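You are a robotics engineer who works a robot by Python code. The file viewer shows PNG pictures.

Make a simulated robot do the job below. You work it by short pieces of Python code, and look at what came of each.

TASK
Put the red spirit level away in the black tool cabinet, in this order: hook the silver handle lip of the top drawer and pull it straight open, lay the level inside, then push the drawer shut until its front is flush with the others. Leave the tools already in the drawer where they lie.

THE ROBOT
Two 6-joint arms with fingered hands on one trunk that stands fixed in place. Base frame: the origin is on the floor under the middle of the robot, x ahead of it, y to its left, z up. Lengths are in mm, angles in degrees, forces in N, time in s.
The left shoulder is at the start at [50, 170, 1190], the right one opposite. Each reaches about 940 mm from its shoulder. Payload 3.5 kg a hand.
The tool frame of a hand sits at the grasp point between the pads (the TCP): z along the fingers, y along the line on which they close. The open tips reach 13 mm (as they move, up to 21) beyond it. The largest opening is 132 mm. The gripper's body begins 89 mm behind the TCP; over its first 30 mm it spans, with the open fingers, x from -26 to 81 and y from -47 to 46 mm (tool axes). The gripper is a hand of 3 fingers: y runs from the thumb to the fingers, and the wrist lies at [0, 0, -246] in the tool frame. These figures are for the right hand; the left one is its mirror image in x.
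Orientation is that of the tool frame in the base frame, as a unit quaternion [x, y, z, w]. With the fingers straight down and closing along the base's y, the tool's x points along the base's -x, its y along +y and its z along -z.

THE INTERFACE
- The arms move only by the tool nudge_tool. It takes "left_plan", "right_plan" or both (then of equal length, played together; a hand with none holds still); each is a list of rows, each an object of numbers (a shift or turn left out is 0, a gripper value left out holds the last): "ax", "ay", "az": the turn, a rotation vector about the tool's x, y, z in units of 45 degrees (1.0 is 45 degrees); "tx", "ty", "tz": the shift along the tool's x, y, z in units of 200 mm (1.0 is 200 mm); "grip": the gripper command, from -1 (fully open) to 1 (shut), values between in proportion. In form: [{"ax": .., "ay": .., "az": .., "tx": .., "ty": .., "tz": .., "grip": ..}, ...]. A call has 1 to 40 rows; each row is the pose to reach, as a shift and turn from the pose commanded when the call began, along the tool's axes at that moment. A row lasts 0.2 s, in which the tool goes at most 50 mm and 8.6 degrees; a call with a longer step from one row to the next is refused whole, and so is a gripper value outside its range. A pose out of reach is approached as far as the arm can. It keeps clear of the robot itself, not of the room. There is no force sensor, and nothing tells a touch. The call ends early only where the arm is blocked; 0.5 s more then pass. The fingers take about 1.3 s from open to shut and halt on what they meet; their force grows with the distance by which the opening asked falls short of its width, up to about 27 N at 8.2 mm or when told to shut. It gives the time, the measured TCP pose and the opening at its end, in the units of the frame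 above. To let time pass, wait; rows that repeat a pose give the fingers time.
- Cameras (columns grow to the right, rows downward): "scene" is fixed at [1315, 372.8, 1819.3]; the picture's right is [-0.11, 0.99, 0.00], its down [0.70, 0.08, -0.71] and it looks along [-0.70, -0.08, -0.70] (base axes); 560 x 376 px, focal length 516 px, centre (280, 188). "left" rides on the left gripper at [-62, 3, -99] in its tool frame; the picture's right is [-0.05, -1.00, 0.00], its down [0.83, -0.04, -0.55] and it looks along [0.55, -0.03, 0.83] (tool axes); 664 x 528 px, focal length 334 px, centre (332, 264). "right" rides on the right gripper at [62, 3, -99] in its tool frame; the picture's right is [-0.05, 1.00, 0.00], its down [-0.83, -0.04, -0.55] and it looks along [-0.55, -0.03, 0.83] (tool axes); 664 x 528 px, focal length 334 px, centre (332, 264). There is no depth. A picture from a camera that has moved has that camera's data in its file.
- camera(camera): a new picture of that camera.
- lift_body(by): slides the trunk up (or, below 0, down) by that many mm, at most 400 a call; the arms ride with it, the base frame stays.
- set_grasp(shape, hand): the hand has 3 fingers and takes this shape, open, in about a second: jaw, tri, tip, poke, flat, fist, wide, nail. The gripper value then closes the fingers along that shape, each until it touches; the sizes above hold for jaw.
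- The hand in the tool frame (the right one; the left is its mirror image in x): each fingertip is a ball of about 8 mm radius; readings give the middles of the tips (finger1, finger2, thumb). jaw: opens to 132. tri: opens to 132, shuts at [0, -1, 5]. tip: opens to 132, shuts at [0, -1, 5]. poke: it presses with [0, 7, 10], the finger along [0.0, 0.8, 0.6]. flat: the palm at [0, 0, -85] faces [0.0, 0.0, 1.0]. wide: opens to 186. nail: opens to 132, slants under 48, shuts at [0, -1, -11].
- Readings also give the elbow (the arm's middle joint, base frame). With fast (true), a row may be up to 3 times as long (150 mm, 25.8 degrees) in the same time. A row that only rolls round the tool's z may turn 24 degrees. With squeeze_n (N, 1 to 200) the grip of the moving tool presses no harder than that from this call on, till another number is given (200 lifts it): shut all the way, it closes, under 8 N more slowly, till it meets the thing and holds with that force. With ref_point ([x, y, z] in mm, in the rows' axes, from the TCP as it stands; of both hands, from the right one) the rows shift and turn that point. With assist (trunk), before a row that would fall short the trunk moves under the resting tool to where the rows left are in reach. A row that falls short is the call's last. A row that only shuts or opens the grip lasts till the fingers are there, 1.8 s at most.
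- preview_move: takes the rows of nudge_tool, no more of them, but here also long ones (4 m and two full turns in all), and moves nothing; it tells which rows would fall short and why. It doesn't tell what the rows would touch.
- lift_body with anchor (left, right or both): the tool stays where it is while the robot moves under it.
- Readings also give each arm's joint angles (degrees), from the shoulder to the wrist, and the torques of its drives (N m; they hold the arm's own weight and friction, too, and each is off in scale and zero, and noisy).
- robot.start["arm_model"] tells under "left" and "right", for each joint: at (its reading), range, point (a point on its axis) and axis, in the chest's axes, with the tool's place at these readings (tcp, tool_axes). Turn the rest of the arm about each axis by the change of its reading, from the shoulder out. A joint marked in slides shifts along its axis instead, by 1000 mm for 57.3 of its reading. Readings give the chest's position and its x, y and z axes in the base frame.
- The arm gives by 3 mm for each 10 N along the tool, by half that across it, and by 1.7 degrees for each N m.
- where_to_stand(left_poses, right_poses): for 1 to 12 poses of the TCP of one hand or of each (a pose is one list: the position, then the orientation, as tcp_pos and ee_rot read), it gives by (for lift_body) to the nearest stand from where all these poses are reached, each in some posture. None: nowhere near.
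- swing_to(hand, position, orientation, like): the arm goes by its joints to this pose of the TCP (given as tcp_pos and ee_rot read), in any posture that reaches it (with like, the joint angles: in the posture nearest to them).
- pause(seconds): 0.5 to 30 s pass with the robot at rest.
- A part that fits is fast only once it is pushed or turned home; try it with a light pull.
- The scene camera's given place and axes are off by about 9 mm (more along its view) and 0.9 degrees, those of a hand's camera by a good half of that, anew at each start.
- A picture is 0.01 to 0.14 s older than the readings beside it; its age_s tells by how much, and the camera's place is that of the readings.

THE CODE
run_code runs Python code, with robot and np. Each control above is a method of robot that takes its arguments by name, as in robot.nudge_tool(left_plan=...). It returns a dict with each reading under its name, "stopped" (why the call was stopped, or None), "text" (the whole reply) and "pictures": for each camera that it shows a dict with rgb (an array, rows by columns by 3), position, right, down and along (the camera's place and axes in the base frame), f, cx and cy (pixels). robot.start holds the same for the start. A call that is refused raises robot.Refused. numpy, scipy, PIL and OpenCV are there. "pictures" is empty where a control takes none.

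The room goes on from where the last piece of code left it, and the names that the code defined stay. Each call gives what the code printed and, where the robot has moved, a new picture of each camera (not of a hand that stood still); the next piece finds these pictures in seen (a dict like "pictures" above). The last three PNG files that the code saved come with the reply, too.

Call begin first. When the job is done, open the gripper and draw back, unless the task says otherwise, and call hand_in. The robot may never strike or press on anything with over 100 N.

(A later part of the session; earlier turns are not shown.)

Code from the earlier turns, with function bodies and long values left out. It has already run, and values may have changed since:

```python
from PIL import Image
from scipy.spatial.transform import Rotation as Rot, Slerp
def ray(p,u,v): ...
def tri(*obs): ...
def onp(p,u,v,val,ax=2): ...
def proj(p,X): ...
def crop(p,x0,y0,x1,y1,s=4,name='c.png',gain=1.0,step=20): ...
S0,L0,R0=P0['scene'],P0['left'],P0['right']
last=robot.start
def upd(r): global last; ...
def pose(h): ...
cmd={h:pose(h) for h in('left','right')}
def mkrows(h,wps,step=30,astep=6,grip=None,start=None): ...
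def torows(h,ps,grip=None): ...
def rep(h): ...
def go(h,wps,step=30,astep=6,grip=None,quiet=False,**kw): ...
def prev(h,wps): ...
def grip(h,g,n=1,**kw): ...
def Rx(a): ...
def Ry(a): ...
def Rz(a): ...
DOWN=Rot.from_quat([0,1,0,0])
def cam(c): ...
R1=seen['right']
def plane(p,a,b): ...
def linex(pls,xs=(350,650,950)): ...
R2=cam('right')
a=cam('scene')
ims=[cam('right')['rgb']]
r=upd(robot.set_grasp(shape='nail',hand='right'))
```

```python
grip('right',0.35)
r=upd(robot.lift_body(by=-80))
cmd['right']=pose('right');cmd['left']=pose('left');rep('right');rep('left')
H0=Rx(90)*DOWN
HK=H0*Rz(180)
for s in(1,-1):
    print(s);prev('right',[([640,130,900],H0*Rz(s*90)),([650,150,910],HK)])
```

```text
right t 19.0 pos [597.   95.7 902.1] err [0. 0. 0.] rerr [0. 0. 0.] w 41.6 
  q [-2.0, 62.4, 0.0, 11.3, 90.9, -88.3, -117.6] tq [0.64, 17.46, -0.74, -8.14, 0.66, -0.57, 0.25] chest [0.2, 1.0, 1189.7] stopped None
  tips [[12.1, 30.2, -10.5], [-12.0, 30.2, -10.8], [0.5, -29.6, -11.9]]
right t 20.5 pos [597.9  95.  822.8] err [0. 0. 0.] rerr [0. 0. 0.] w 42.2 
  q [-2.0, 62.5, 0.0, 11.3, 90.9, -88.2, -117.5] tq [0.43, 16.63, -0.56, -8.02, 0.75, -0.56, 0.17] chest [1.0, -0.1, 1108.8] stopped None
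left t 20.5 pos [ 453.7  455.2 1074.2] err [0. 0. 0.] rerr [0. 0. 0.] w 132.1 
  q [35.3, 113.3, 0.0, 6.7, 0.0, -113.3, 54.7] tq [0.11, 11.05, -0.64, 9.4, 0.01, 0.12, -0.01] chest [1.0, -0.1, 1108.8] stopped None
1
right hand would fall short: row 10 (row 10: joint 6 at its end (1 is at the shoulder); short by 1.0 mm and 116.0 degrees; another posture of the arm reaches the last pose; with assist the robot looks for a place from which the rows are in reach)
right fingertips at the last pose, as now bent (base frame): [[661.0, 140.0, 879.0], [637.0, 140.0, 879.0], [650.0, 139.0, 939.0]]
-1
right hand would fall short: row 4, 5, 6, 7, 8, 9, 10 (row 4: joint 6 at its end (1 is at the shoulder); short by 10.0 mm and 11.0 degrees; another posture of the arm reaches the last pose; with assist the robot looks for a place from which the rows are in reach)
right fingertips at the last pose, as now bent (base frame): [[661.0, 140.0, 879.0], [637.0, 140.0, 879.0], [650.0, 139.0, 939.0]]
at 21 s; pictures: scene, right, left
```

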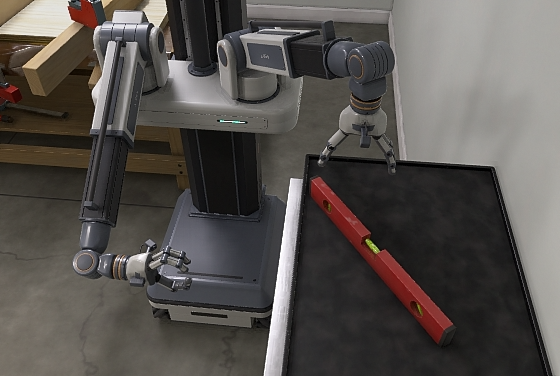

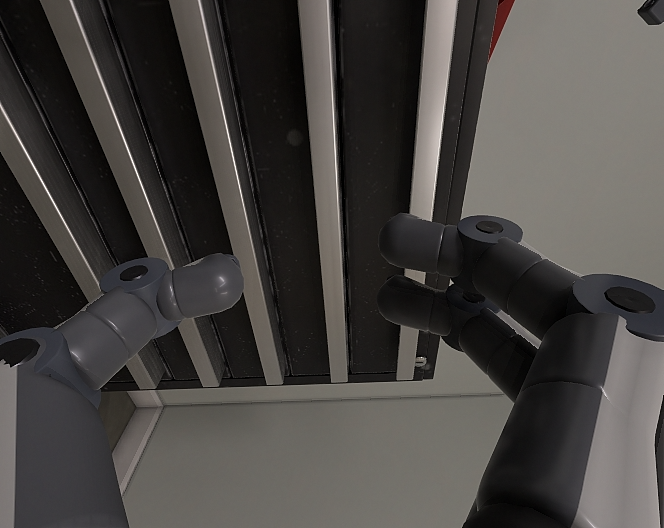

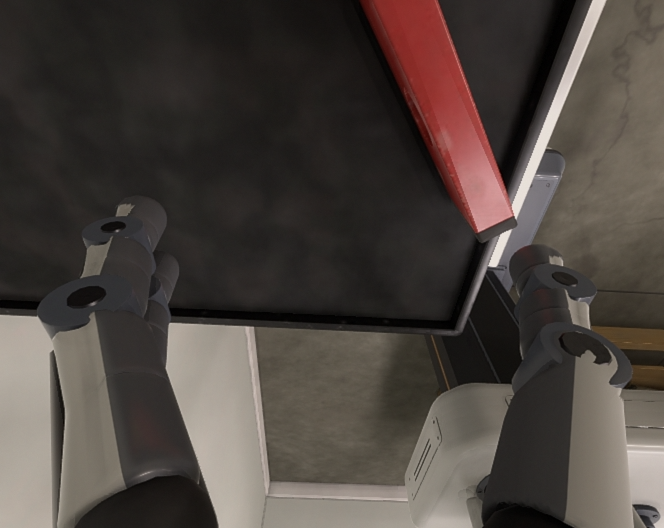

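```python
L1=seen['left'];R3=seen['right']
r=go('right',[([630,120,880],H0*Rz(90))],astep=8)
r=go('right',[([650,150,905],HK)],astep=8)
```

```text
right t 23.5 pos [630.2 120.3 879.2] err [ 0.2  0.3 -0.8] rerr [-0.2  0.5 -0.3] w 42.2 
  q [-4.3, 68.5, 0.0, 11.6, 91.5, -85.8, -21.1] tq [0.17, 18.37, -0.96, -5.44, 0.7, -0.36, 0.26] chest [1.1, -0.1, 1108.8] stopped None
right t 26.3 pos [650.  151.1 906.2] err [0.  1.1 1.2] rerr [-0.2  0.3 -0.2] w 42.2 
  q [-7.0, 71.5, 0.0, 12.4, 92.1, -83.2, 71.8] tq [0.38, 18.95, -0.73, -5.06, 0.73, -0.31, 0.23] chest [1.1, 0.0, 1108.8] stopped None
at 26 s; pictures: scene, right
```

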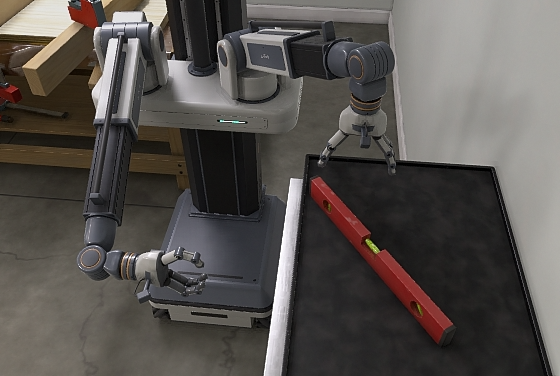

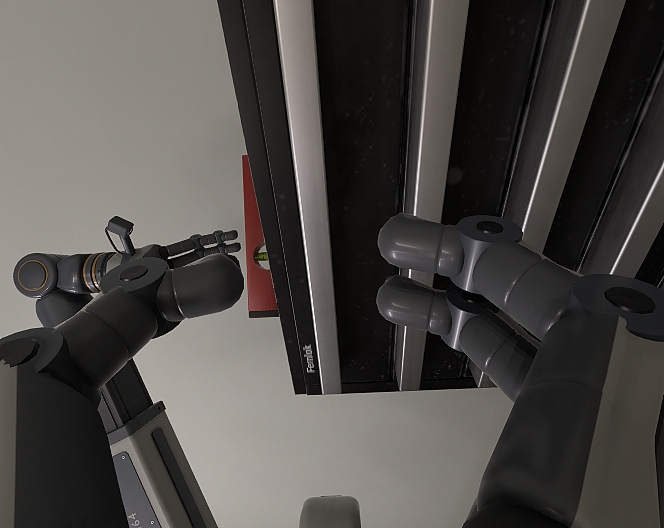

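```python
R4=seen['right']
r=go('right',[([650,250,860],HK)]);R5=cam('right')
r=go('right',[([650,250,960],HK)]);R6=cam('right')
r=go('right',[([650,250,905],HK)]);R7=cam('right')
Image.fromarray(np.hstack([R5['rgb'],R6['rgb']])).save('a.png')
for p in (R4,R5,R6,R7):print(p['position'])
```

```text
right t 27.6 pos [649.1 250.3 858.1] err [-0.9  0.3 -1.9] rerr [-0.2  0.2 -0.2] w 42.2 
  q [-16.2, 68.2, 0.0, 14.4, 96.0, -74.9, 67.6] tq [0.76, 19.71, -0.8, -6.2, 0.62, -0.39, 0.14] chest [1.1, 0.0, 1108.8] stopped None
right t 28.9 pos [649.  251.8 958.7] err [-1.   1.8 -1.3] rerr [-0.3  0.2 -0.2] w 42.2 
  q [-16.3, 76.7, 0.0, 12.6, 93.6, -74.0, 76.4] tq [0.49, 20.02, -0.39, -2.62, 0.77, -0.23, 0.19] chest [1.2, 0.1, 1108.8] stopped None
right t 29.7 pos [648.3 252.2 901.9] err [-1.7  2.2 -3.1] rerr [-0.2  0.2 -0.2] w 42.2 
  q [-16.3, 71.7, 0.0, 13.5, 95.2, -74.4, 71.2] tq [0.23, 20.2, -0.24, -5.28, 0.67, -0.38, 0.23] chest [1.2, 0.1, 1108.8] stopped None
[713.4  51.4 901.8]
[711.8 149.9 855.1]
[711.4 153.3 956.1]
[710.4 151.8 898.4]
at 30 s; pictures: scene, right, a.png
```

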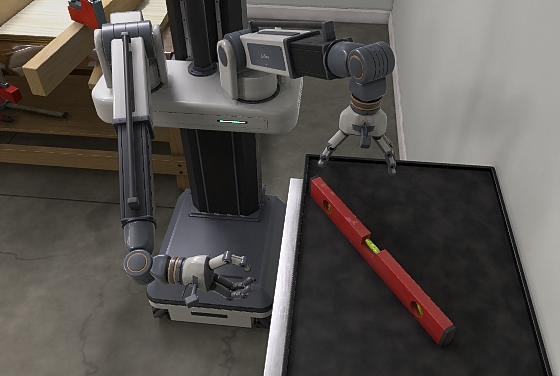

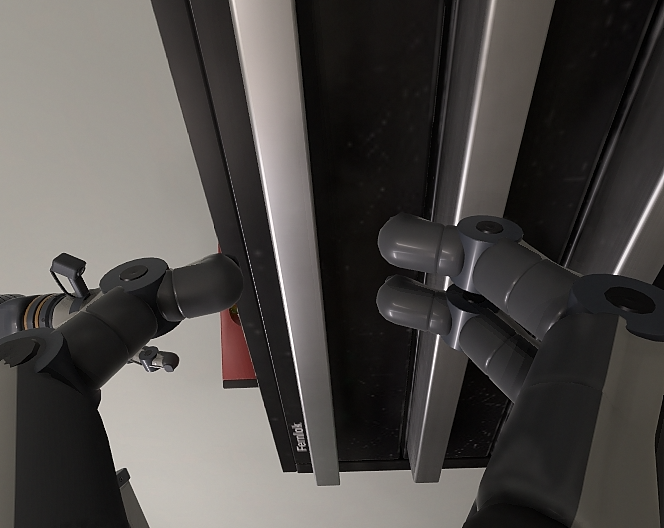

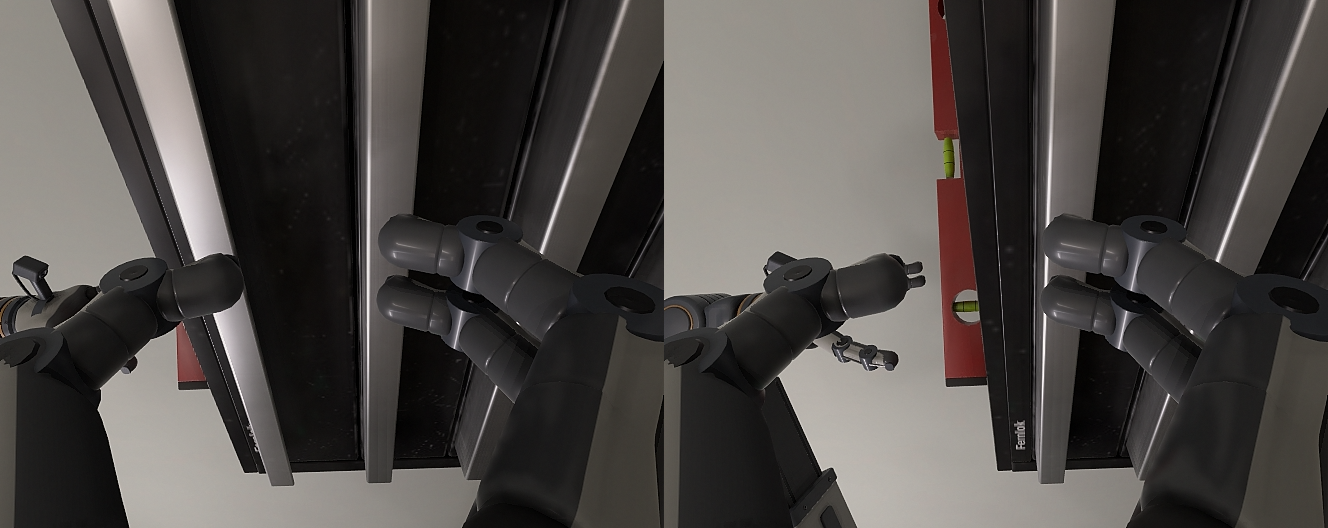

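```python
def edges(p,v,u0,u1,th=10):
    g=p['rgb'][v-2:v+3,u0:u1].astype(float).mean((0,2));d=np.diff(g)
    return [(round(u0+i+1+0.5*(abs(d[i-1])-abs(d[i+1]))/(abs(d[i-1])-2*abs(d[i])+abs(d[i+1])),1),int(d[i])) for i in range(1,len(d)-1) if abs(d[i])>th and abs(d[i])>=abs(d[i-1]) and abs(d[i])>abs(d[i+1])]
for n,p,a,b in(('R5',R5,40,320),('R6',R6,270,480),('R7',R7,140,360),('R4',R4,200,360)):
    for v in(10,170,380 if n=='R4' else 450):print(n,v,edges(p,v,a,b,7))
crop(R7,270,420,450,500,7,'a.png',1.5,10);crop(R6,320,420,500,500,7,'b.png',1.5,10);crop(R5,230,420,410,500,7,'c.png',1.5,10)
```

```text
R5 10 [(np.float64(54.4), -33), (np.float64(87.4), -17), (np.float64(92.8), 32), (np.float64(110.8), 32), (np.float64(113.1), 45), (np.float64(170.1), -43), (np.float64(176.1), -21)]
R5 170 [(np.float64(120.2), -42), (np.float64(146.3), -23), (np.float64(150.1), 31), (np.float64(165.7), 49), (np.float64(211.5), -49), (np.float64(216.0), -22)]
R5 450 [(np.float64(110.9), 143), (np.float64(235.2), -76), (np.float64(249.9), 18), (np.float64(252.0), -13), (np.float64(255.1), 86), (np.float64(258.1), 65), (np.float64(284.2), -24), (np.float64(286.0), -20)]
R6 10 [(np.float64(274.2), -24), (np.float64(280.1), 75), (np.float64(319.4), 67), (np.float64(365.2), 25), (np.float64(369.0), 32), (np.float64(372.4), 24), (np.float64(373.8), -40), (np.float64(377.0), 13), (np.float64(385.4), 12), (np.float64(389.1), 45), (np.float64(392.6), -30), (np.float64(448.6), -7), (np.float64(451.0), -65)]
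R6 170 [(np.float64(281.1), -23), (np.float64(285.4), -14), (np.float64(290.8), 72), (np.float64(296.0), -73), (np.float64(300.0), -37), (np.float64(327.4), -8), (np.float64(329.4), 98), (np.float64(366.1), 21), (np.float64(369.0), 46), (np.float64(371.1), 55), (np.float64(372.6), -31), (np.float64(377.1), 13), (np.float64(384.1), 71), (np.float64(387.3), -58), (np.float64(433.9), -48)]
R6 450 [(np.float64(331.0), -130), (np.float64(347.8), -14), (np.float64(352.0), 46), (np.float64(357.9), -10), (np.float64(361.0), -24), (np.float64(371.2), 55), (np.float64(375.9), 75), (np.float64(377.9), -55), (np.float64(403.1), -39), (np.float64(452.0), 9), (np.float64(454.1), -19), (np.float64(457.9), 18), (np.float64(460.7), -9), (np.float64(463.9), 30)]
R7 10 [(np.float64(153.2), -59), (np.float64(186.9), -9), (np.float64(192.3), 39), (np.float64(230.1), 58), (np.float64(233.9), 56), (np.float64(236.2), -22), (np.float64(291.9), -23), (np.float64(294.0), -17), (np.float64(295.9), -41)]
R7 170 [(np.float64(198.6), -47), (np.float64(224.7), -11), (np.float64(228.0), 52), (np.float64(229.8), -14), (np.float64(259.0), 91), (np.float64(261.7), 59), (np.float64(263.9), -41), (np.float64(308.1), -27), (np.float64(311.0), -46)]
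R7 450 [(np.float64(277.0), -96), (np.float64(292.0), 24), (np.float64(297.0), 85), (np.float64(299.0), -43), (np.float64(301.2), 28), (np.float64(303.0), -46), (np.float64(306.6), -29), (np.float64(309.2), 99), (np.float64(310.5), -56), (np.float64(336.8), -33)]
R4 10 [(np.float64(219.0), -87), (np.float64(241.3), -11), (np.float64(244.4), 49), (np.float64(274.0), 98), (np.float64(276.2), 64), (np.float64(277.7), -59), (np.float64(311.4), -20), (np.float64(313.9), -50)]
R4 170 [(np.float64(243.0), -73), (np.float64(250.6), -41), (np.float64(268.1), -14), (np.float64(270.3), 66), (np.float64(292.3), -17), (np.float64(294.2), 95), (np.float64(295.9), 74), (np.float64(324.8), -36)]
R4 380 [(np.float64(292.1), -106), (np.float64(304.1), 21), (np.float64(321.3), 148), (np.float64(340.4), -33)]
at 30 s; pictures: a.png, b.png, c.png
```

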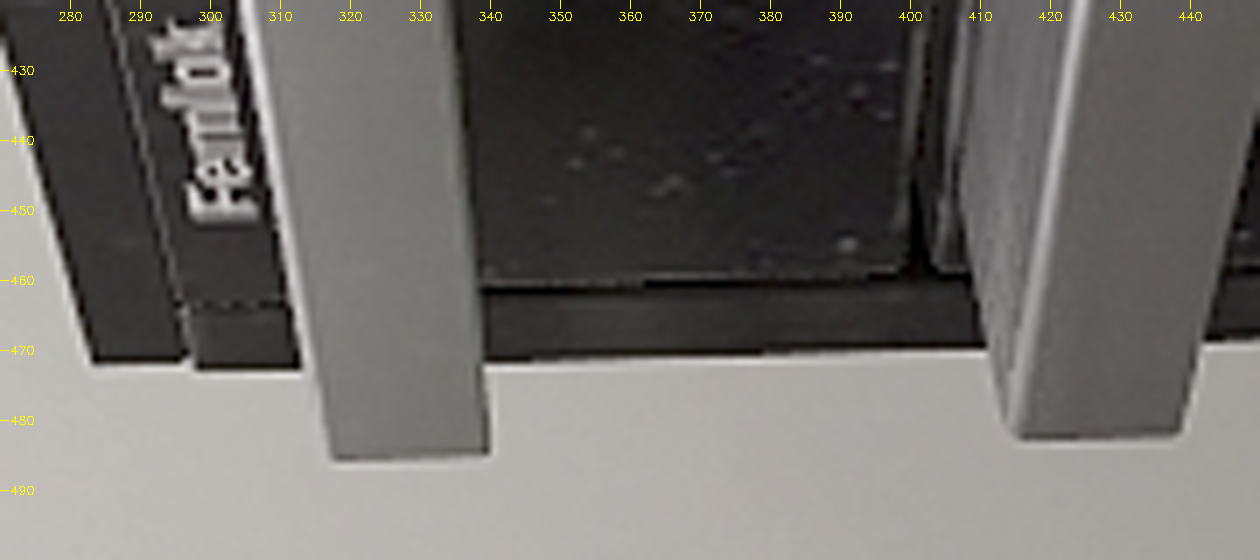

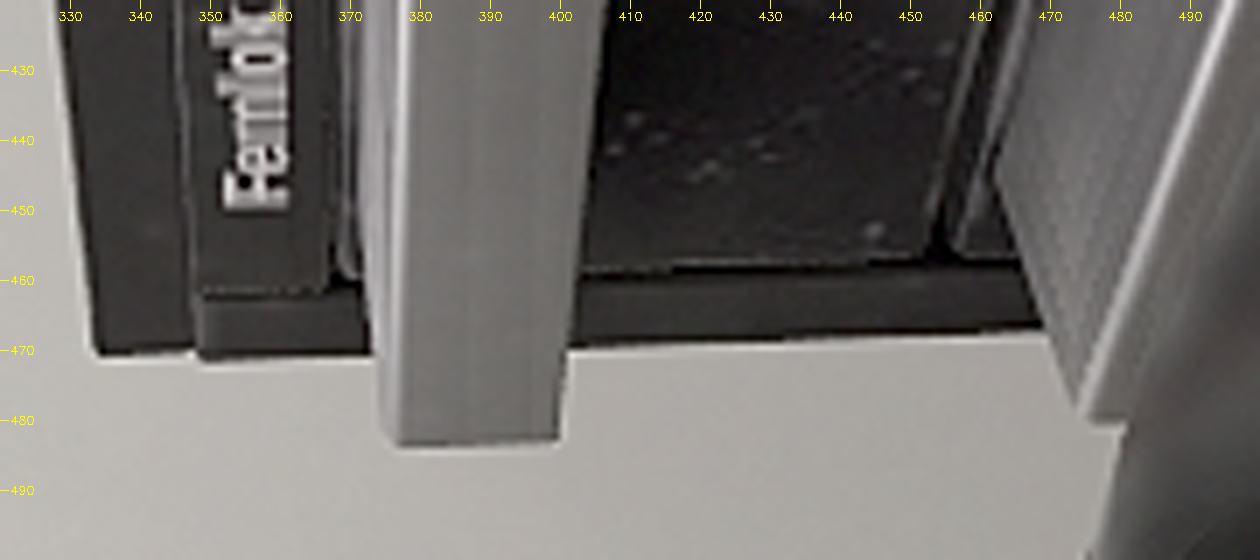

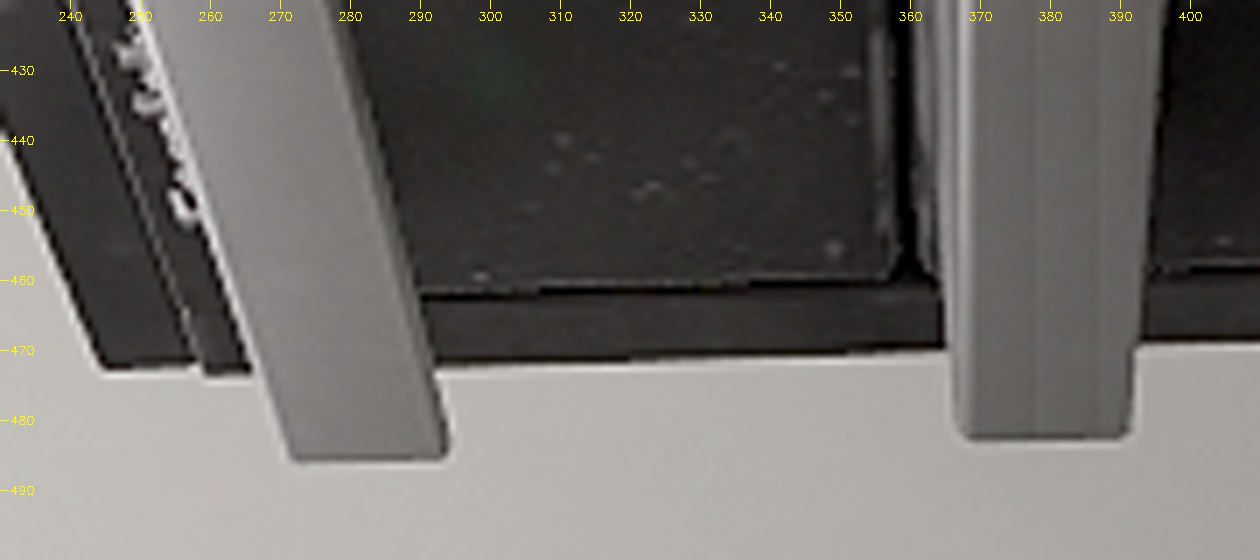

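```python
print('bot',linex([plane(R5,(171,10),(284.5,450)),plane(R6,(450.5,10),(403.1,450)),plane(R7,(294.5,10),(336.8,450)),plane(R4,(313,10),(340.4,380))]))
print('top',linex([plane(R5,(111,10),(258.1,450)),plane(R6,(389,10),(376,450)),plane(R7,(231,10),(309.2,450)),plane(R4,(274,10),(321.3,380))]))
print('rim top',linex([plane(R5,(54.4,10),(235.2,450)),plane(R6,(282,10),(331,450)),plane(R7,(153.2,10),(277,450)),plane(R4,(219,10),(292.1,380))]))
print('seam',linex([plane(R5,(92.8,10),(249.9,450)),plane(R6,(319.4,10),(347,450)),plane(R7,(192.3,10),(292,450))]))
print('near end lip bot',tri((R5,294,485),(R6,400,483),(R7,340,485)))
print('drawer corner',tri((R5,357,459.5),(R6,453,456.5),(R7,400,458.5)))
print('frame corner',tri((R5,259,473.5),(R6,348.5,471.5),(R7,297.5,473)))
```

```text
bot [[350.  300.4 910.5]
 [650.  302.1 911.5]
 [950.  303.8 912.5]]
top [[350.  300.5 933.4]
 [650.  302.3 934.1]
 [950.  304.  934.8]]
rim top [[350.  334.7 975.3]
 [650.  334.9 975.7]
 [950.  335.1 976.1]]
seam [[350.  332.6 959. ]
 [650.  335.6 959.4]
 [950.  338.5 959.8]]
near end lip bot (array([360.8, 300.3, 910.3]), array([0.4, 0.8, 0.5]))
drawer corner (array([341.3, 331.9, 847.9]), array([0.9, 1. , 0.9]))
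frame corner (array([312.6, 333.9, 958.9]), array([0.5, 0.9, 0.4]))
at 30 s; pictures: none, as the robot has not moved
```

```python
from scipy.optimize import least_squares
def corr(p,d):
    M=np.array([p['right'],p['down'],p['along']],float).T
    M2=M@Rot.from_rotvec(np.radians(d[3:6])).as_matrix()
    q=dict(p);q['position']=np.array(p['position'])+M@d[:3];q['right'],q['down'],q['along']=M2.T
    return q
def toolcam(p,pos,R):
    q=dict(p);q['position']=R.inv().apply(p['position']-pos)
    for k in('right','down','along'):q[k]=R.inv().apply(p[k])
    return q
TR=toolcam(R0,np.array(robot.start['right_tcp_pos']),Rot.from_quat(robot.start['right_ee_rot']))
TL=toolcam(L0,np.array(robot.start['left_tcp_pos']),Rot.from_quat(robot.start['left_ee_rot']))
lines={'top':[(R0,597,0),(R0,493,351),(R1,381,0),(R1,373.5,394),(R2,648,0),(R5,111,10),(R5,258.1,450),(R6,389,10),(R6,376,450),(R7,231,10),(R7,309.2,450),(R4,274,10),(R4,321.3,380)],
'bot':[(R0,575,0),(R0,486,340),(R1,347,0),(R1,356.3,394),(R2,595,0),(R2,541,185),(R5,171,10),(R5,284.5,450),(R6,450.5,10),(R6,403.1,450),(R7,294.5,10),(R7,336.8,450),(R4,313,10),(R4,340.4,380)],
'rim':[(R1,432,0),(R1,398.5,392),(R2,664,50),(R2,596,217),(R5,54.4,10),(R5,235.2,450),(R6,331,450),(R7,153.2,10),(R7,277,450),(R4,219,10),(R4,292.1,380)]}
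tips=[([0.5,-29.6,-11.9],(216,282)),([12.1,30.2,-10.5],(408,241)),([-12,30.2,-10.8],(401,299))]
def res(x):
    d=x[:6];yaw=x[6];o=[]
    for i,(k,ob) in enumerate(lines.items()):
        y,z=x[7+2*i:9+2*i]
        for p,u,v in ob:
            q=corr(p,d);a=proj(q,[600,y-50*yaw,z]);b=proj(q,[700,y+50*yaw,z]);t=(b-a)/np.linalg.norm(b-a)
            o.append((u-a[0])*t[1]-(v-a[1])*t[0])
    for X,uv in tips:o+=list((proj(corr(TR,d),X)-uv)/3)
    o+=list(d[:3]/4)+list(d[3:]/0.4)
    return np.array(o)
s=least_squares(res,np.r_[np.zeros(7),302,927,302,904,335,968]);np.set_printoptions(precision=2);print(s.x,s.fun);dR=s.x[:6]
np.set_printoptions(precision=1)
```

```text
[  8.18  -0.22  -1.04   0.48  -0.17   0.15   0.   303.37 926.51 301.54
 903.68 335.64 968.38] [ 1.1   0.98  1.14  0.36 -0.44  1.4   0.96 -1.74  0.5  -1.01  0.32  0.2
 -0.69 -2.47  1.    1.13 -0.13 -0.95 -0.34  1.79  0.35  1.6   0.95 -2.06
 -0.66 -0.99 -0.21  0.99  0.05 -0.37  0.06  1.12 -0.31  0.29 -0.9  -0.55
 -0.32 -0.25  0.85 -0.16 -0.18 -0.78  0.62  0.87  2.05 -0.06 -0.26  1.2
 -0.42  0.38]
at 30 s; pictures: none, as the robot has not moved
```

```python
cmd['right']=pose('right')
r=go('right',[([650,280,918],HK)],step=15)
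cmd['right']=pose('right')
r=go('right',[([650,305,918],HK)],step=8)
print(last['right_fingertips'])
```

```text
right t 30.7 pos [648.9 279.4 920.2] err [-1.1 -0.6  2.2] rerr [-0.3  0.2 -0. ] w 42.2 
  q [-18.6, 73.6, 0.0, 13.7, 95.2, -72.1, 73.0] tq [0.56, 19.94, -0.71, -4.7, 0.66, -0.22, 0.21] chest [1.1, 0.2, 1108.8] stopped None
right t 32.0 pos [652.2 304.3 919.5] err [ 2.2 -0.7  1.5] rerr [ 0.2 -0.2 -0.1] w 42.2 
  q [-20.7, 73.5, 0.0, 14.3, 96.5, -70.2, 72.1] tq [0.38, 20.3, -0.45, -4.44, 0.7, -0.31, 0.2] chest [1.1, 0.2, 1108.8] stopped None
[[12.1, 30.2, -10.5], [-12.0, 30.2, -10.8], [0.5, -29.6, -11.9]]
at 32 s; pictures: scene, right
```

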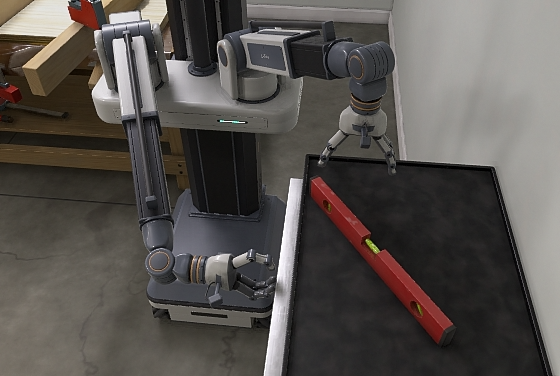

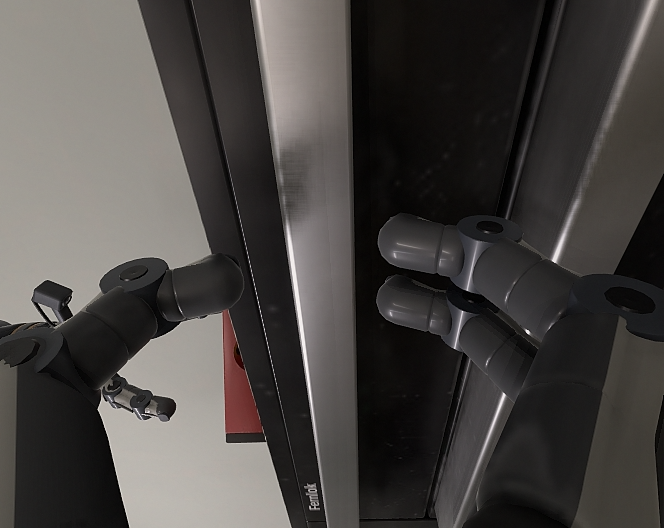

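```python
r=go('right',[([650,327,918],HK)],step=6);print(last['right_fingertips'])
a=cam('right')['rgb']
TIP=np.array([0,30.2,-10.6])
HK2=Rx(8)*HK
def attip(p,R):return (np.array(p)-R.apply(TIP),R)
r=go('right',[attip([650,317,897],Rx(3)*HK),attip([650,317,910],HK2)],step=5);print(last['right_fingertips'])
b=cam('right')['rgb']
Image.fromarray(np.hstack([a,b])).save('a.png')
```

```text
right t 33.2 pos [651.  326.1 918.7] err [ 1.  -0.9  0.7] rerr [ 0.2 -0.2  0. ] w 42.2 
  q [-22.6, 73.7, 0.0, 14.8, 97.0, -68.4, 72.1] tq [0.76, 20.9, -0.81, -4.27, 0.71, -0.33, 0.19] chest [1.1, 0.3, 1108.8] stopped None
[[12.1, 30.2, -10.5], [-12.0, 30.2, -10.8], [0.5, -29.6, -11.9]]
right t 34.5 pos [652.9 323.1 941.9] err [ 2.9 -0.2  0.5] rerr [ 0.5  0.1 -0.1] w 42.9 
  q [-22.4, 72.8, 0.0, 15.0, 105.6, -71.5, 68.5] tq [1.08, 22.86, -0.41, -5.69, 0.93, -0.69, 0.12] chest [1.5, 0.8, 1108.3] stopped None
[[11.4, 31.0, -9.9], [-12.5, 31.0, -10.2], [0.5, -29.6, -11.9]]
at 34 s; pictures: scene, right, a.png
```

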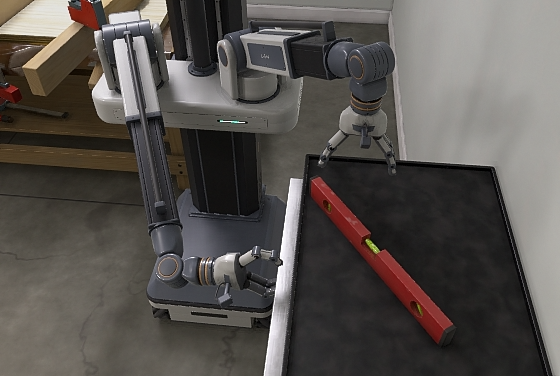

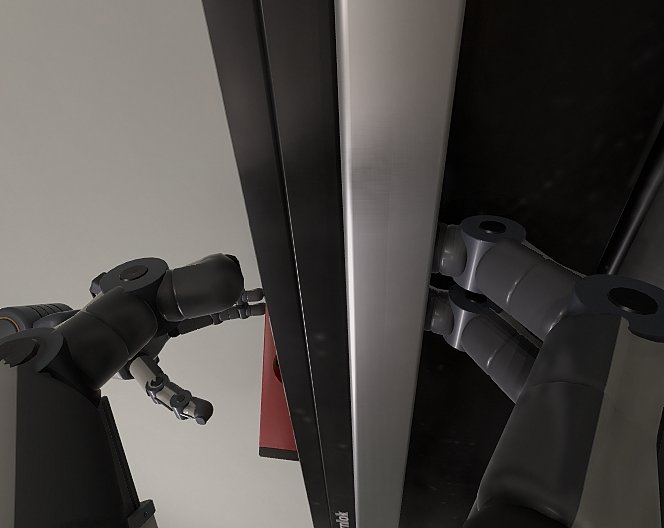

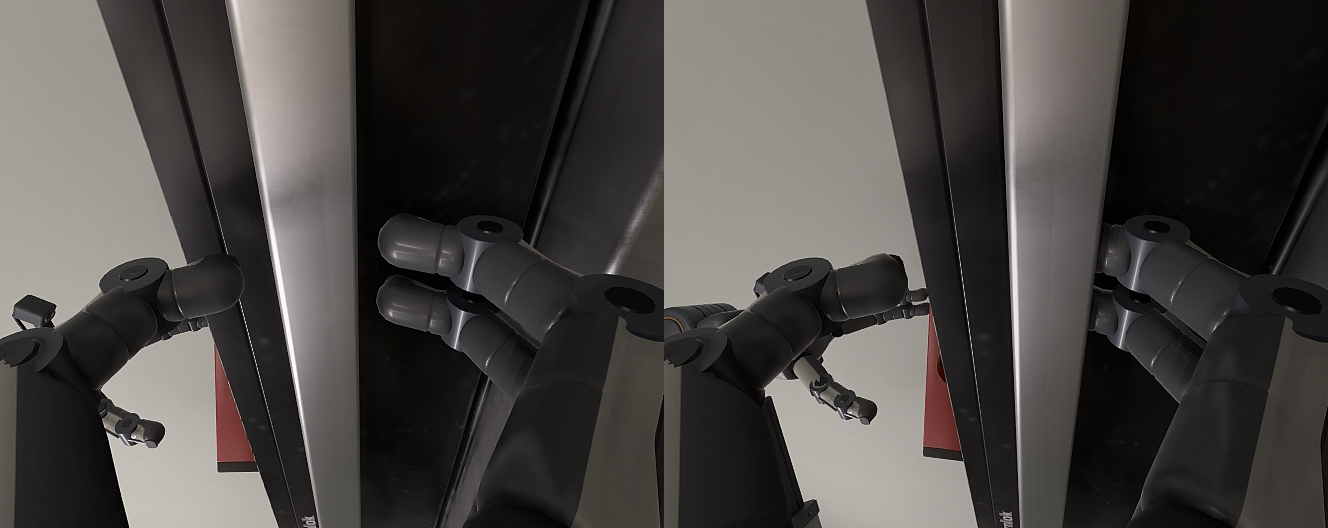

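```python
for y in(307,297,287):
    r=go('right',[attip([650,y,910],HK2)],step=4);print(last['right_fingertips'])
```

```text
right t 35.5 pos [652.6 319.  940.9] err [ 2.6  5.7 -0.5] rerr [ 0.9 -0.2  0.2] w 45.8 
  q [-22.0, 72.6, 0.0, 15.0, 105.9, -72.4, 68.0] tq [7.85, 20.48, -0.52, -9.83, 0.97, -1.07, 0.17] chest [1.5, 2.4, 1108.0] stopped None
[[11.4, 31.0, -9.9], [-12.5, 31.0, -10.2], [0.5, -29.6, -11.9]]
right t 36.7 pos [652.8 304.  940.9] err [ 2.8  0.7 -0.5] rerr [ 0.9 -0.1  0.1] w 41.9 
  q [-21.0, 72.3, 0.0, 14.7, 105.5, -73.2, 68.1] tq [3.01, 22.49, -0.55, -8.43, 0.9, -1.0, 0.33] chest [0.4, 0.5, 1108.0] stopped None
[[12.5, 27.9, -12.0], [-11.6, 27.3, -12.0], [0.5, -29.6, -11.9]]
right t 37.9 pos [652.1 294.9 941.9] err [2.1 1.6 0.5] rerr [ 0.6 -0.3  0.1] w 42.0 
  q [-20.0, 72.4, 0.0, 14.5, 104.9, -74.0, 68.5] tq [2.98, 20.5, -0.58, -7.77, 0.81, -1.19, 0.28] chest [0.4, 0.7, 1108.0] stopped None
[[11.8, 29.8, -9.5], [-12.5, 29.9, -11.1], [0.5, -29.6, -11.9]]
at 38 s; pictures: scene, right
```

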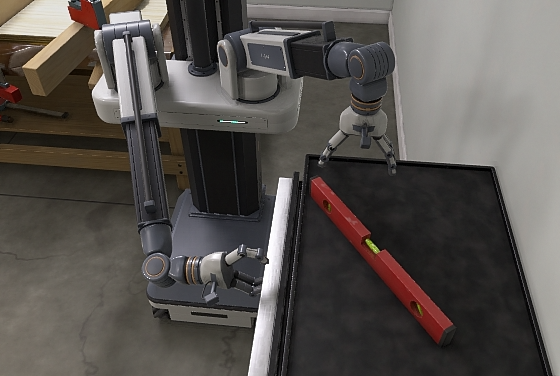

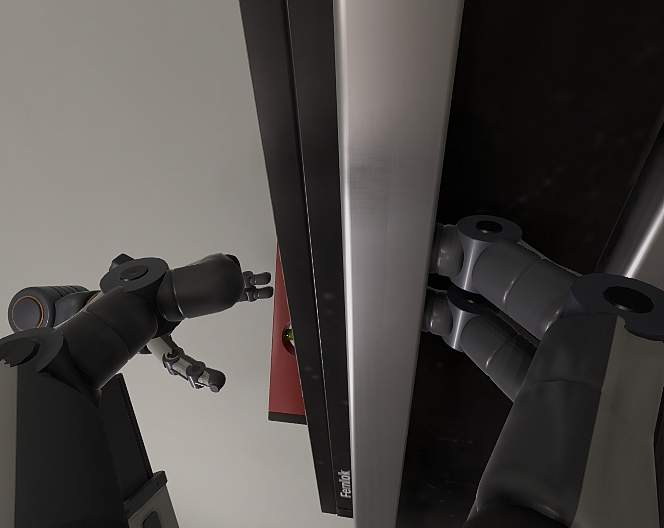

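```python
for y in(240,190,140,97):
    r=go('right',[attip([650,y,910],HK2)],step=7)
    if abs(pose('right')[0][1]-cmd['right'][0][1])>5:break
print(last['right_fingertips'])
crop(cam('scene'),140,130,480,376,4,'a.png',1.4)
```

```text
right t 39.7 pos [652.8 247.7 942.7] err [2.8 1.4 1.3] rerr [ 0.6 -0.3  0.1] w 42.6 
  q [-16.1, 72.1, 0.0, 13.7, 103.5, -77.8, 69.1] tq [2.71, 21.42, -0.55, -6.82, 1.12, -1.02, 0.3] chest [0.4, 0.6, 1108.0] stopped None
right t 41.7 pos [651.7 198.2 942. ] err [1.7 1.9 0.6] rerr [ 0.6 -0.3 -0. ] w 42.0 
  q [-11.6, 71.6, 0.0, 13.0, 102.0, -82.0, 69.7] tq [3.23, 19.43, -0.37, -7.02, 0.81, -0.81, 0.18] chest [0.3, 0.4, 1108.0] stopped None
right t 43.8 pos [653.3 146.6 940.5] err [ 3.3  0.3 -0.9] rerr [ 0.6 -0.1  0.2] w 42.2 
  q [-6.8, 71.4, 0.0, 12.6, 100.4, -86.4, 70.4] tq [2.96, 19.42, -0.54, -4.12, 0.63, -0.2, 0.16] chest [0.0, 0.3, 1108.0] stopped None
right t 45.7 pos [653.7 102.6 939.9] err [ 3.7 -0.7 -1.5] rerr [ 0.6 -0.1  0.2] w 42.1 
  q [-2.8, 71.2, 0.0, 12.4, 99.0, -90.3, 70.9] tq [3.42, 18.46, -0.05, -5.57, 0.67, -0.39, 0.18] chest [0.1, 0.3, 1108.0] stopped None
[[12.1, 28.6, -11.4], [-12.1, 29.1, -11.5], [0.5, -29.6, -11.9]]
at 46 s; pictures: scene, right, a.png
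```

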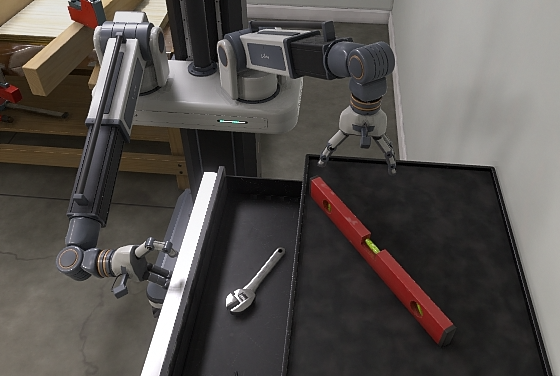

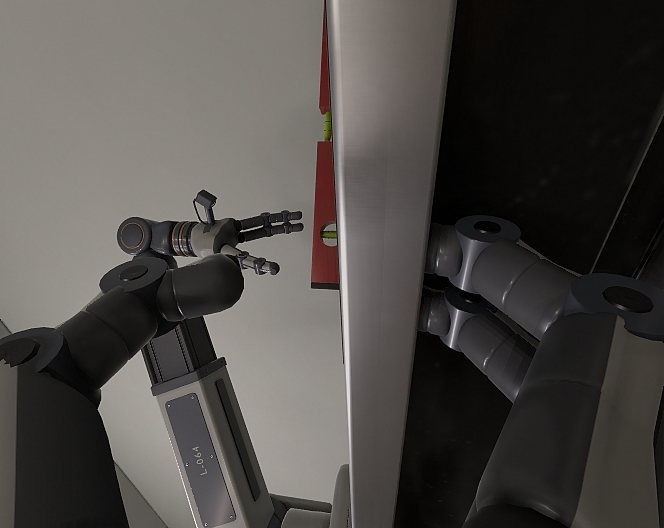

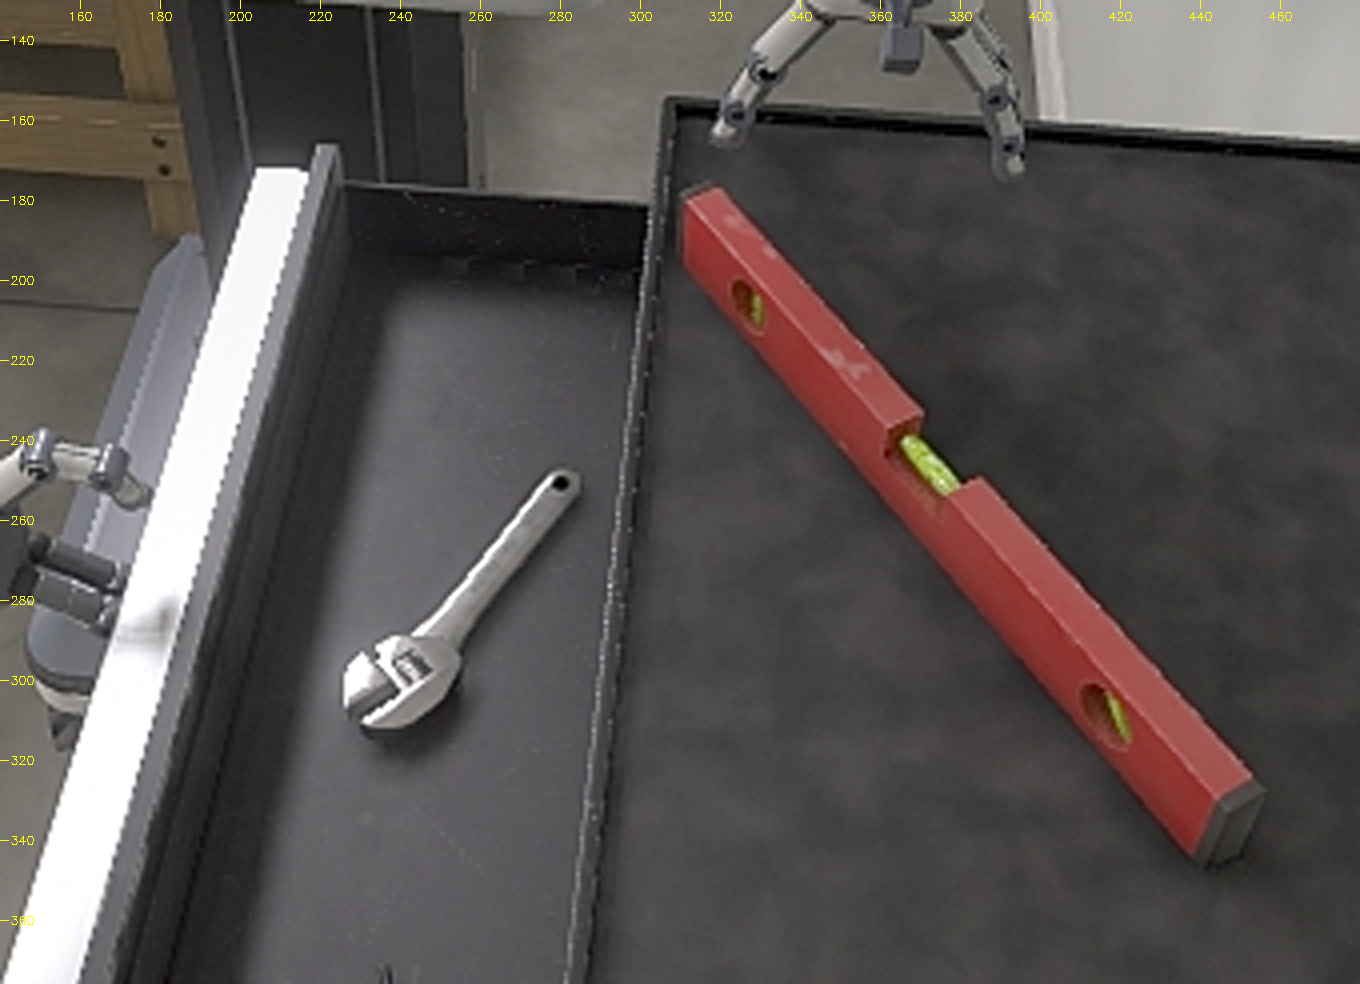

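```python
S2=seen['scene']
for y in(77,57,42,27,12,-3):
    r=go('right',[attip([650,y,910],HK2)],step=5)
    if abs(pose('right')[0][1]-cmd['right'][0][1])>4 or last['right_joint torques'][0]>6:break
print(last['right_fingertips'])
crop(cam('scene'),100,130,480,376,4,'a.png',1.4)
```

```text
right t 46.9 pos [652.9  84.2 940.5] err [ 2.9  0.9 -0.9] rerr [ 0.6 -0.2  0.2] w 42.7 
  q [-0.9, 71.3, 0.0, 12.4, 98.5, -92.0, 71.2] tq [2.93, 20.34, -0.97, -5.77, 0.81, -0.71, 0.19] chest [0.3, 0.2, 1108.0] stopped None
right t 48.1 pos [653.3  64.1 941. ] err [ 3.3  0.8 -0.4] rerr [ 0.6 -0.3  0.2] w 42.7 
  q [0.9, 71.3, 0.0, 12.4, 98.0, -93.8, 71.4] tq [3.2, 19.87, -0.57, -5.76, 0.91, -0.44, 0.19] chest [0.1, 0.2, 1108.0] stopped None
right t 49.2 pos [652.6  49.2 942.1] err [2.6 0.9 0.7] rerr [ 0.6  0.  -0.2] w 41.8 
  q [2.4, 71.3, 0.0, 12.4, 97.5, -95.0, 71.7] tq [4.47, 20.91, -0.29, -4.93, 1.05, -0.51, 0.22] chest [0.2, 0.3, 1108.0] stopped None
right t 50.3 pos [653.5  32.7 940.2] err [ 3.5 -0.6 -1.2] rerr [ 0.6 -0.1 -0.1] w 41.7 
  q [3.9, 71.3, 0.0, 12.5, 97.0, -96.5, 71.8] tq [3.37, 19.53, -0.77, -4.48, 0.72, -0.31, 0.21] chest [0.1, 0.2, 1108.0] stopped None
right t 51.5 pos [653.4  19.1 940.9] err [ 3.4  0.8 -0.5] rerr [ 0.6 -0.3  0.1] w 42.3 
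  q [5.3, 71.3, 0.0, 12.5, 96.6, -97.8, 72.0] tq [3.98, 19.19, -0.68, -5.49, 0.72, -0.53, 0.29] chest [0.1, 0.2, 1108.0] stopped None
right t 52.7 pos [653.7   3.8 940.4] err [ 3.7  0.5 -1. ] rerr [ 0.6 -0.2  0.1] w 41.9 
  q [6.7, 71.3, 0.0, 12.6, 96.2, -99.2, 72.2] tq [3.8, 19.33, -0.45, -4.36, 0.9, -0.41, 0.14] chest [0.2, 0.2, 1108.0] stopped None
[[12.5, 30.2, -9.8], [-11.8, 29.3, -10.7], [0.5, -29.6, -11.9]]
at 53 s; pictures: scene, right, a.png
```

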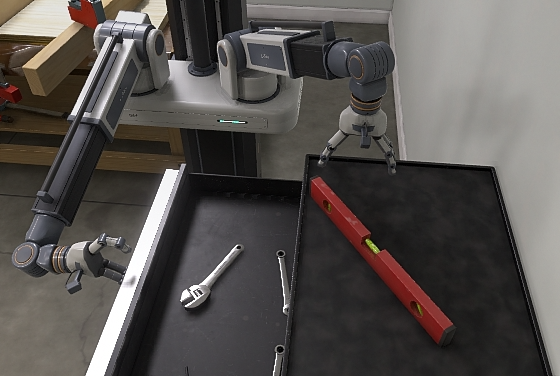

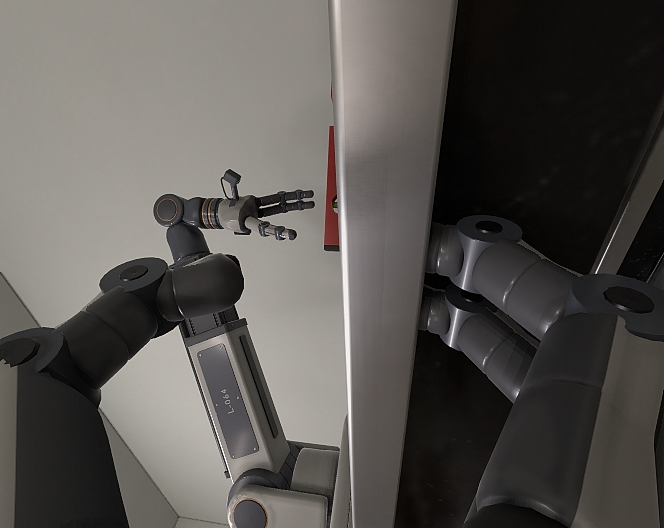

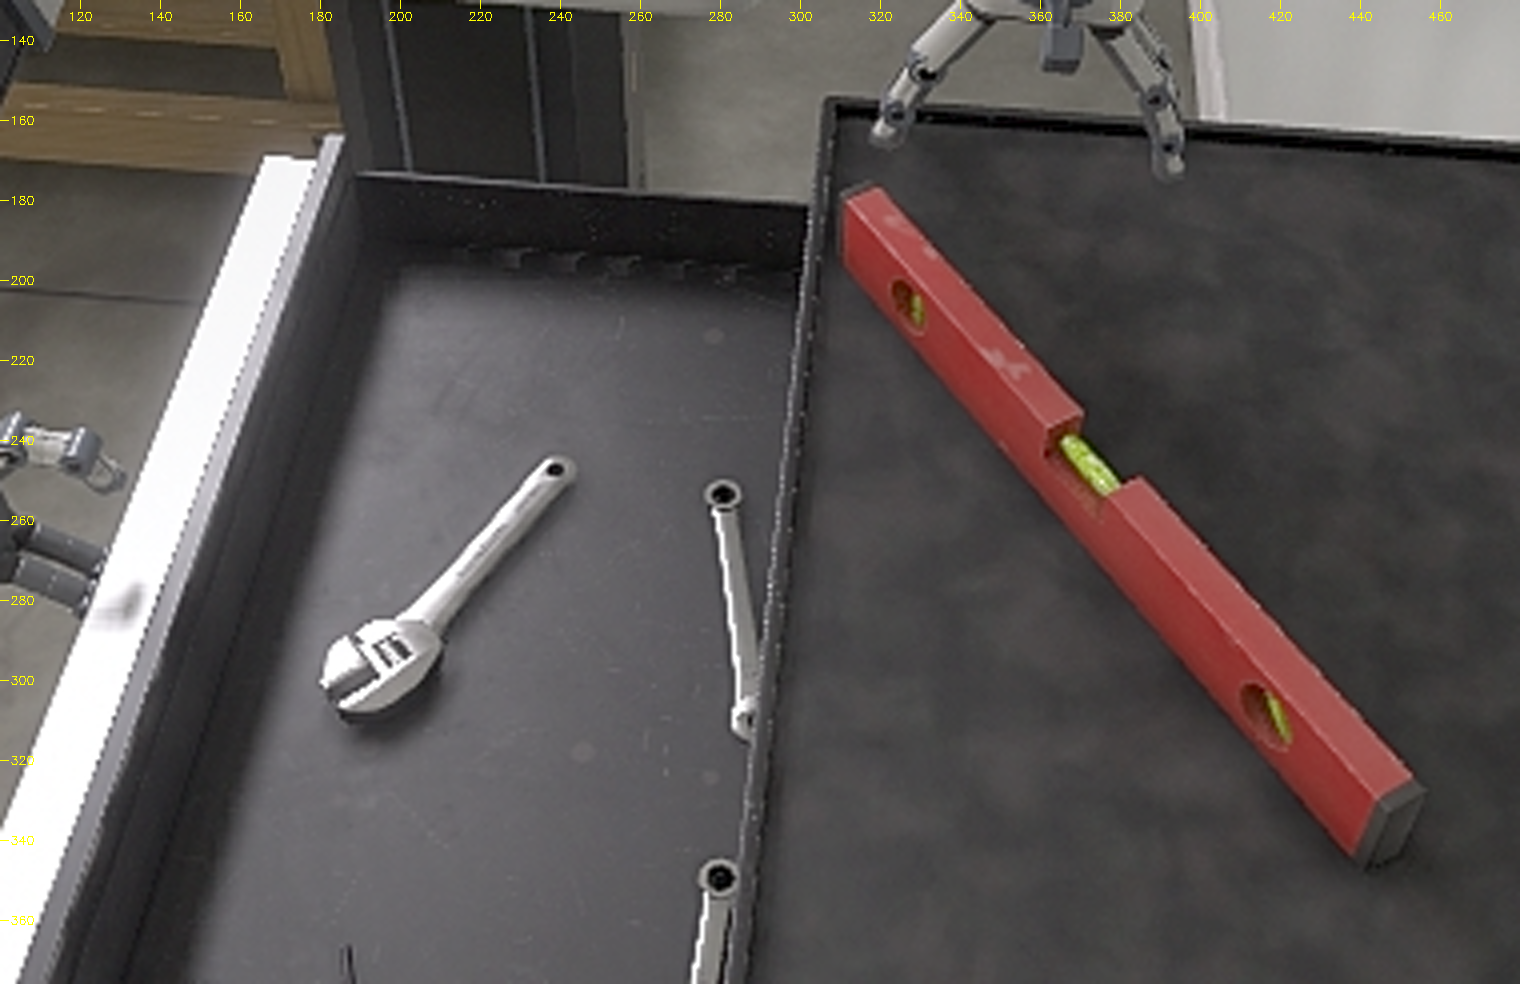

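```python
S3=seen['scene']
cmd['left']=pose('left')
V=Ry(-33)*DOWN
wp=[([520,440,1130],Ry(-15)*DOWN),([700,400,1170],V),([720,220,1170],V)]
prev('left',wp)
r=go('left',wp[:2]);L2=cam('left')
r=go('left',wp[2:]);L3=cam('left')
crop(L2,0,0,664,528,2,'a.png',1.3,50);crop(L3,0,0,664,528,2,'b.png',1.5,50)
```

```text
every row is in reach
left fingertips at the last pose, as now bent (base frame): [[732.0, 292.0, 1174.0], [712.0, 292.0, 1161.0], [722.0, 143.0, 1168.0]]
left t 55.9 pos [ 700.1  398.9 1170.1] err [ 0.1 -1.1  0.1] rerr [ 0.1 -0.1  0. ] w 132.1 
  q [23.9, 115.5, 0.0, 11.7, 12.7, -84.8, 68.5] tq [0.64, 13.58, -0.42, 10.07, 0.29, 0.44, -0.08] chest [0.4, 0.0, 1107.7] stopped None
left t 57.8 pos [ 718.5  218.2 1171.8] err [-1.5 -1.8  1.8] rerr [ 0.1 -0.1  0. ] w 132.1 
  q [5.1, 116.8, 0.0, 10.3, 2.6, -83.8, 85.4] tq [0.48, 12.64, -0.5, 10.71, 0.13, 0.55, -0.06] chest [0.4, -0.1, 1107.7] stopped None
at 58 s; pictures: scene, left, a.png, b.png
```

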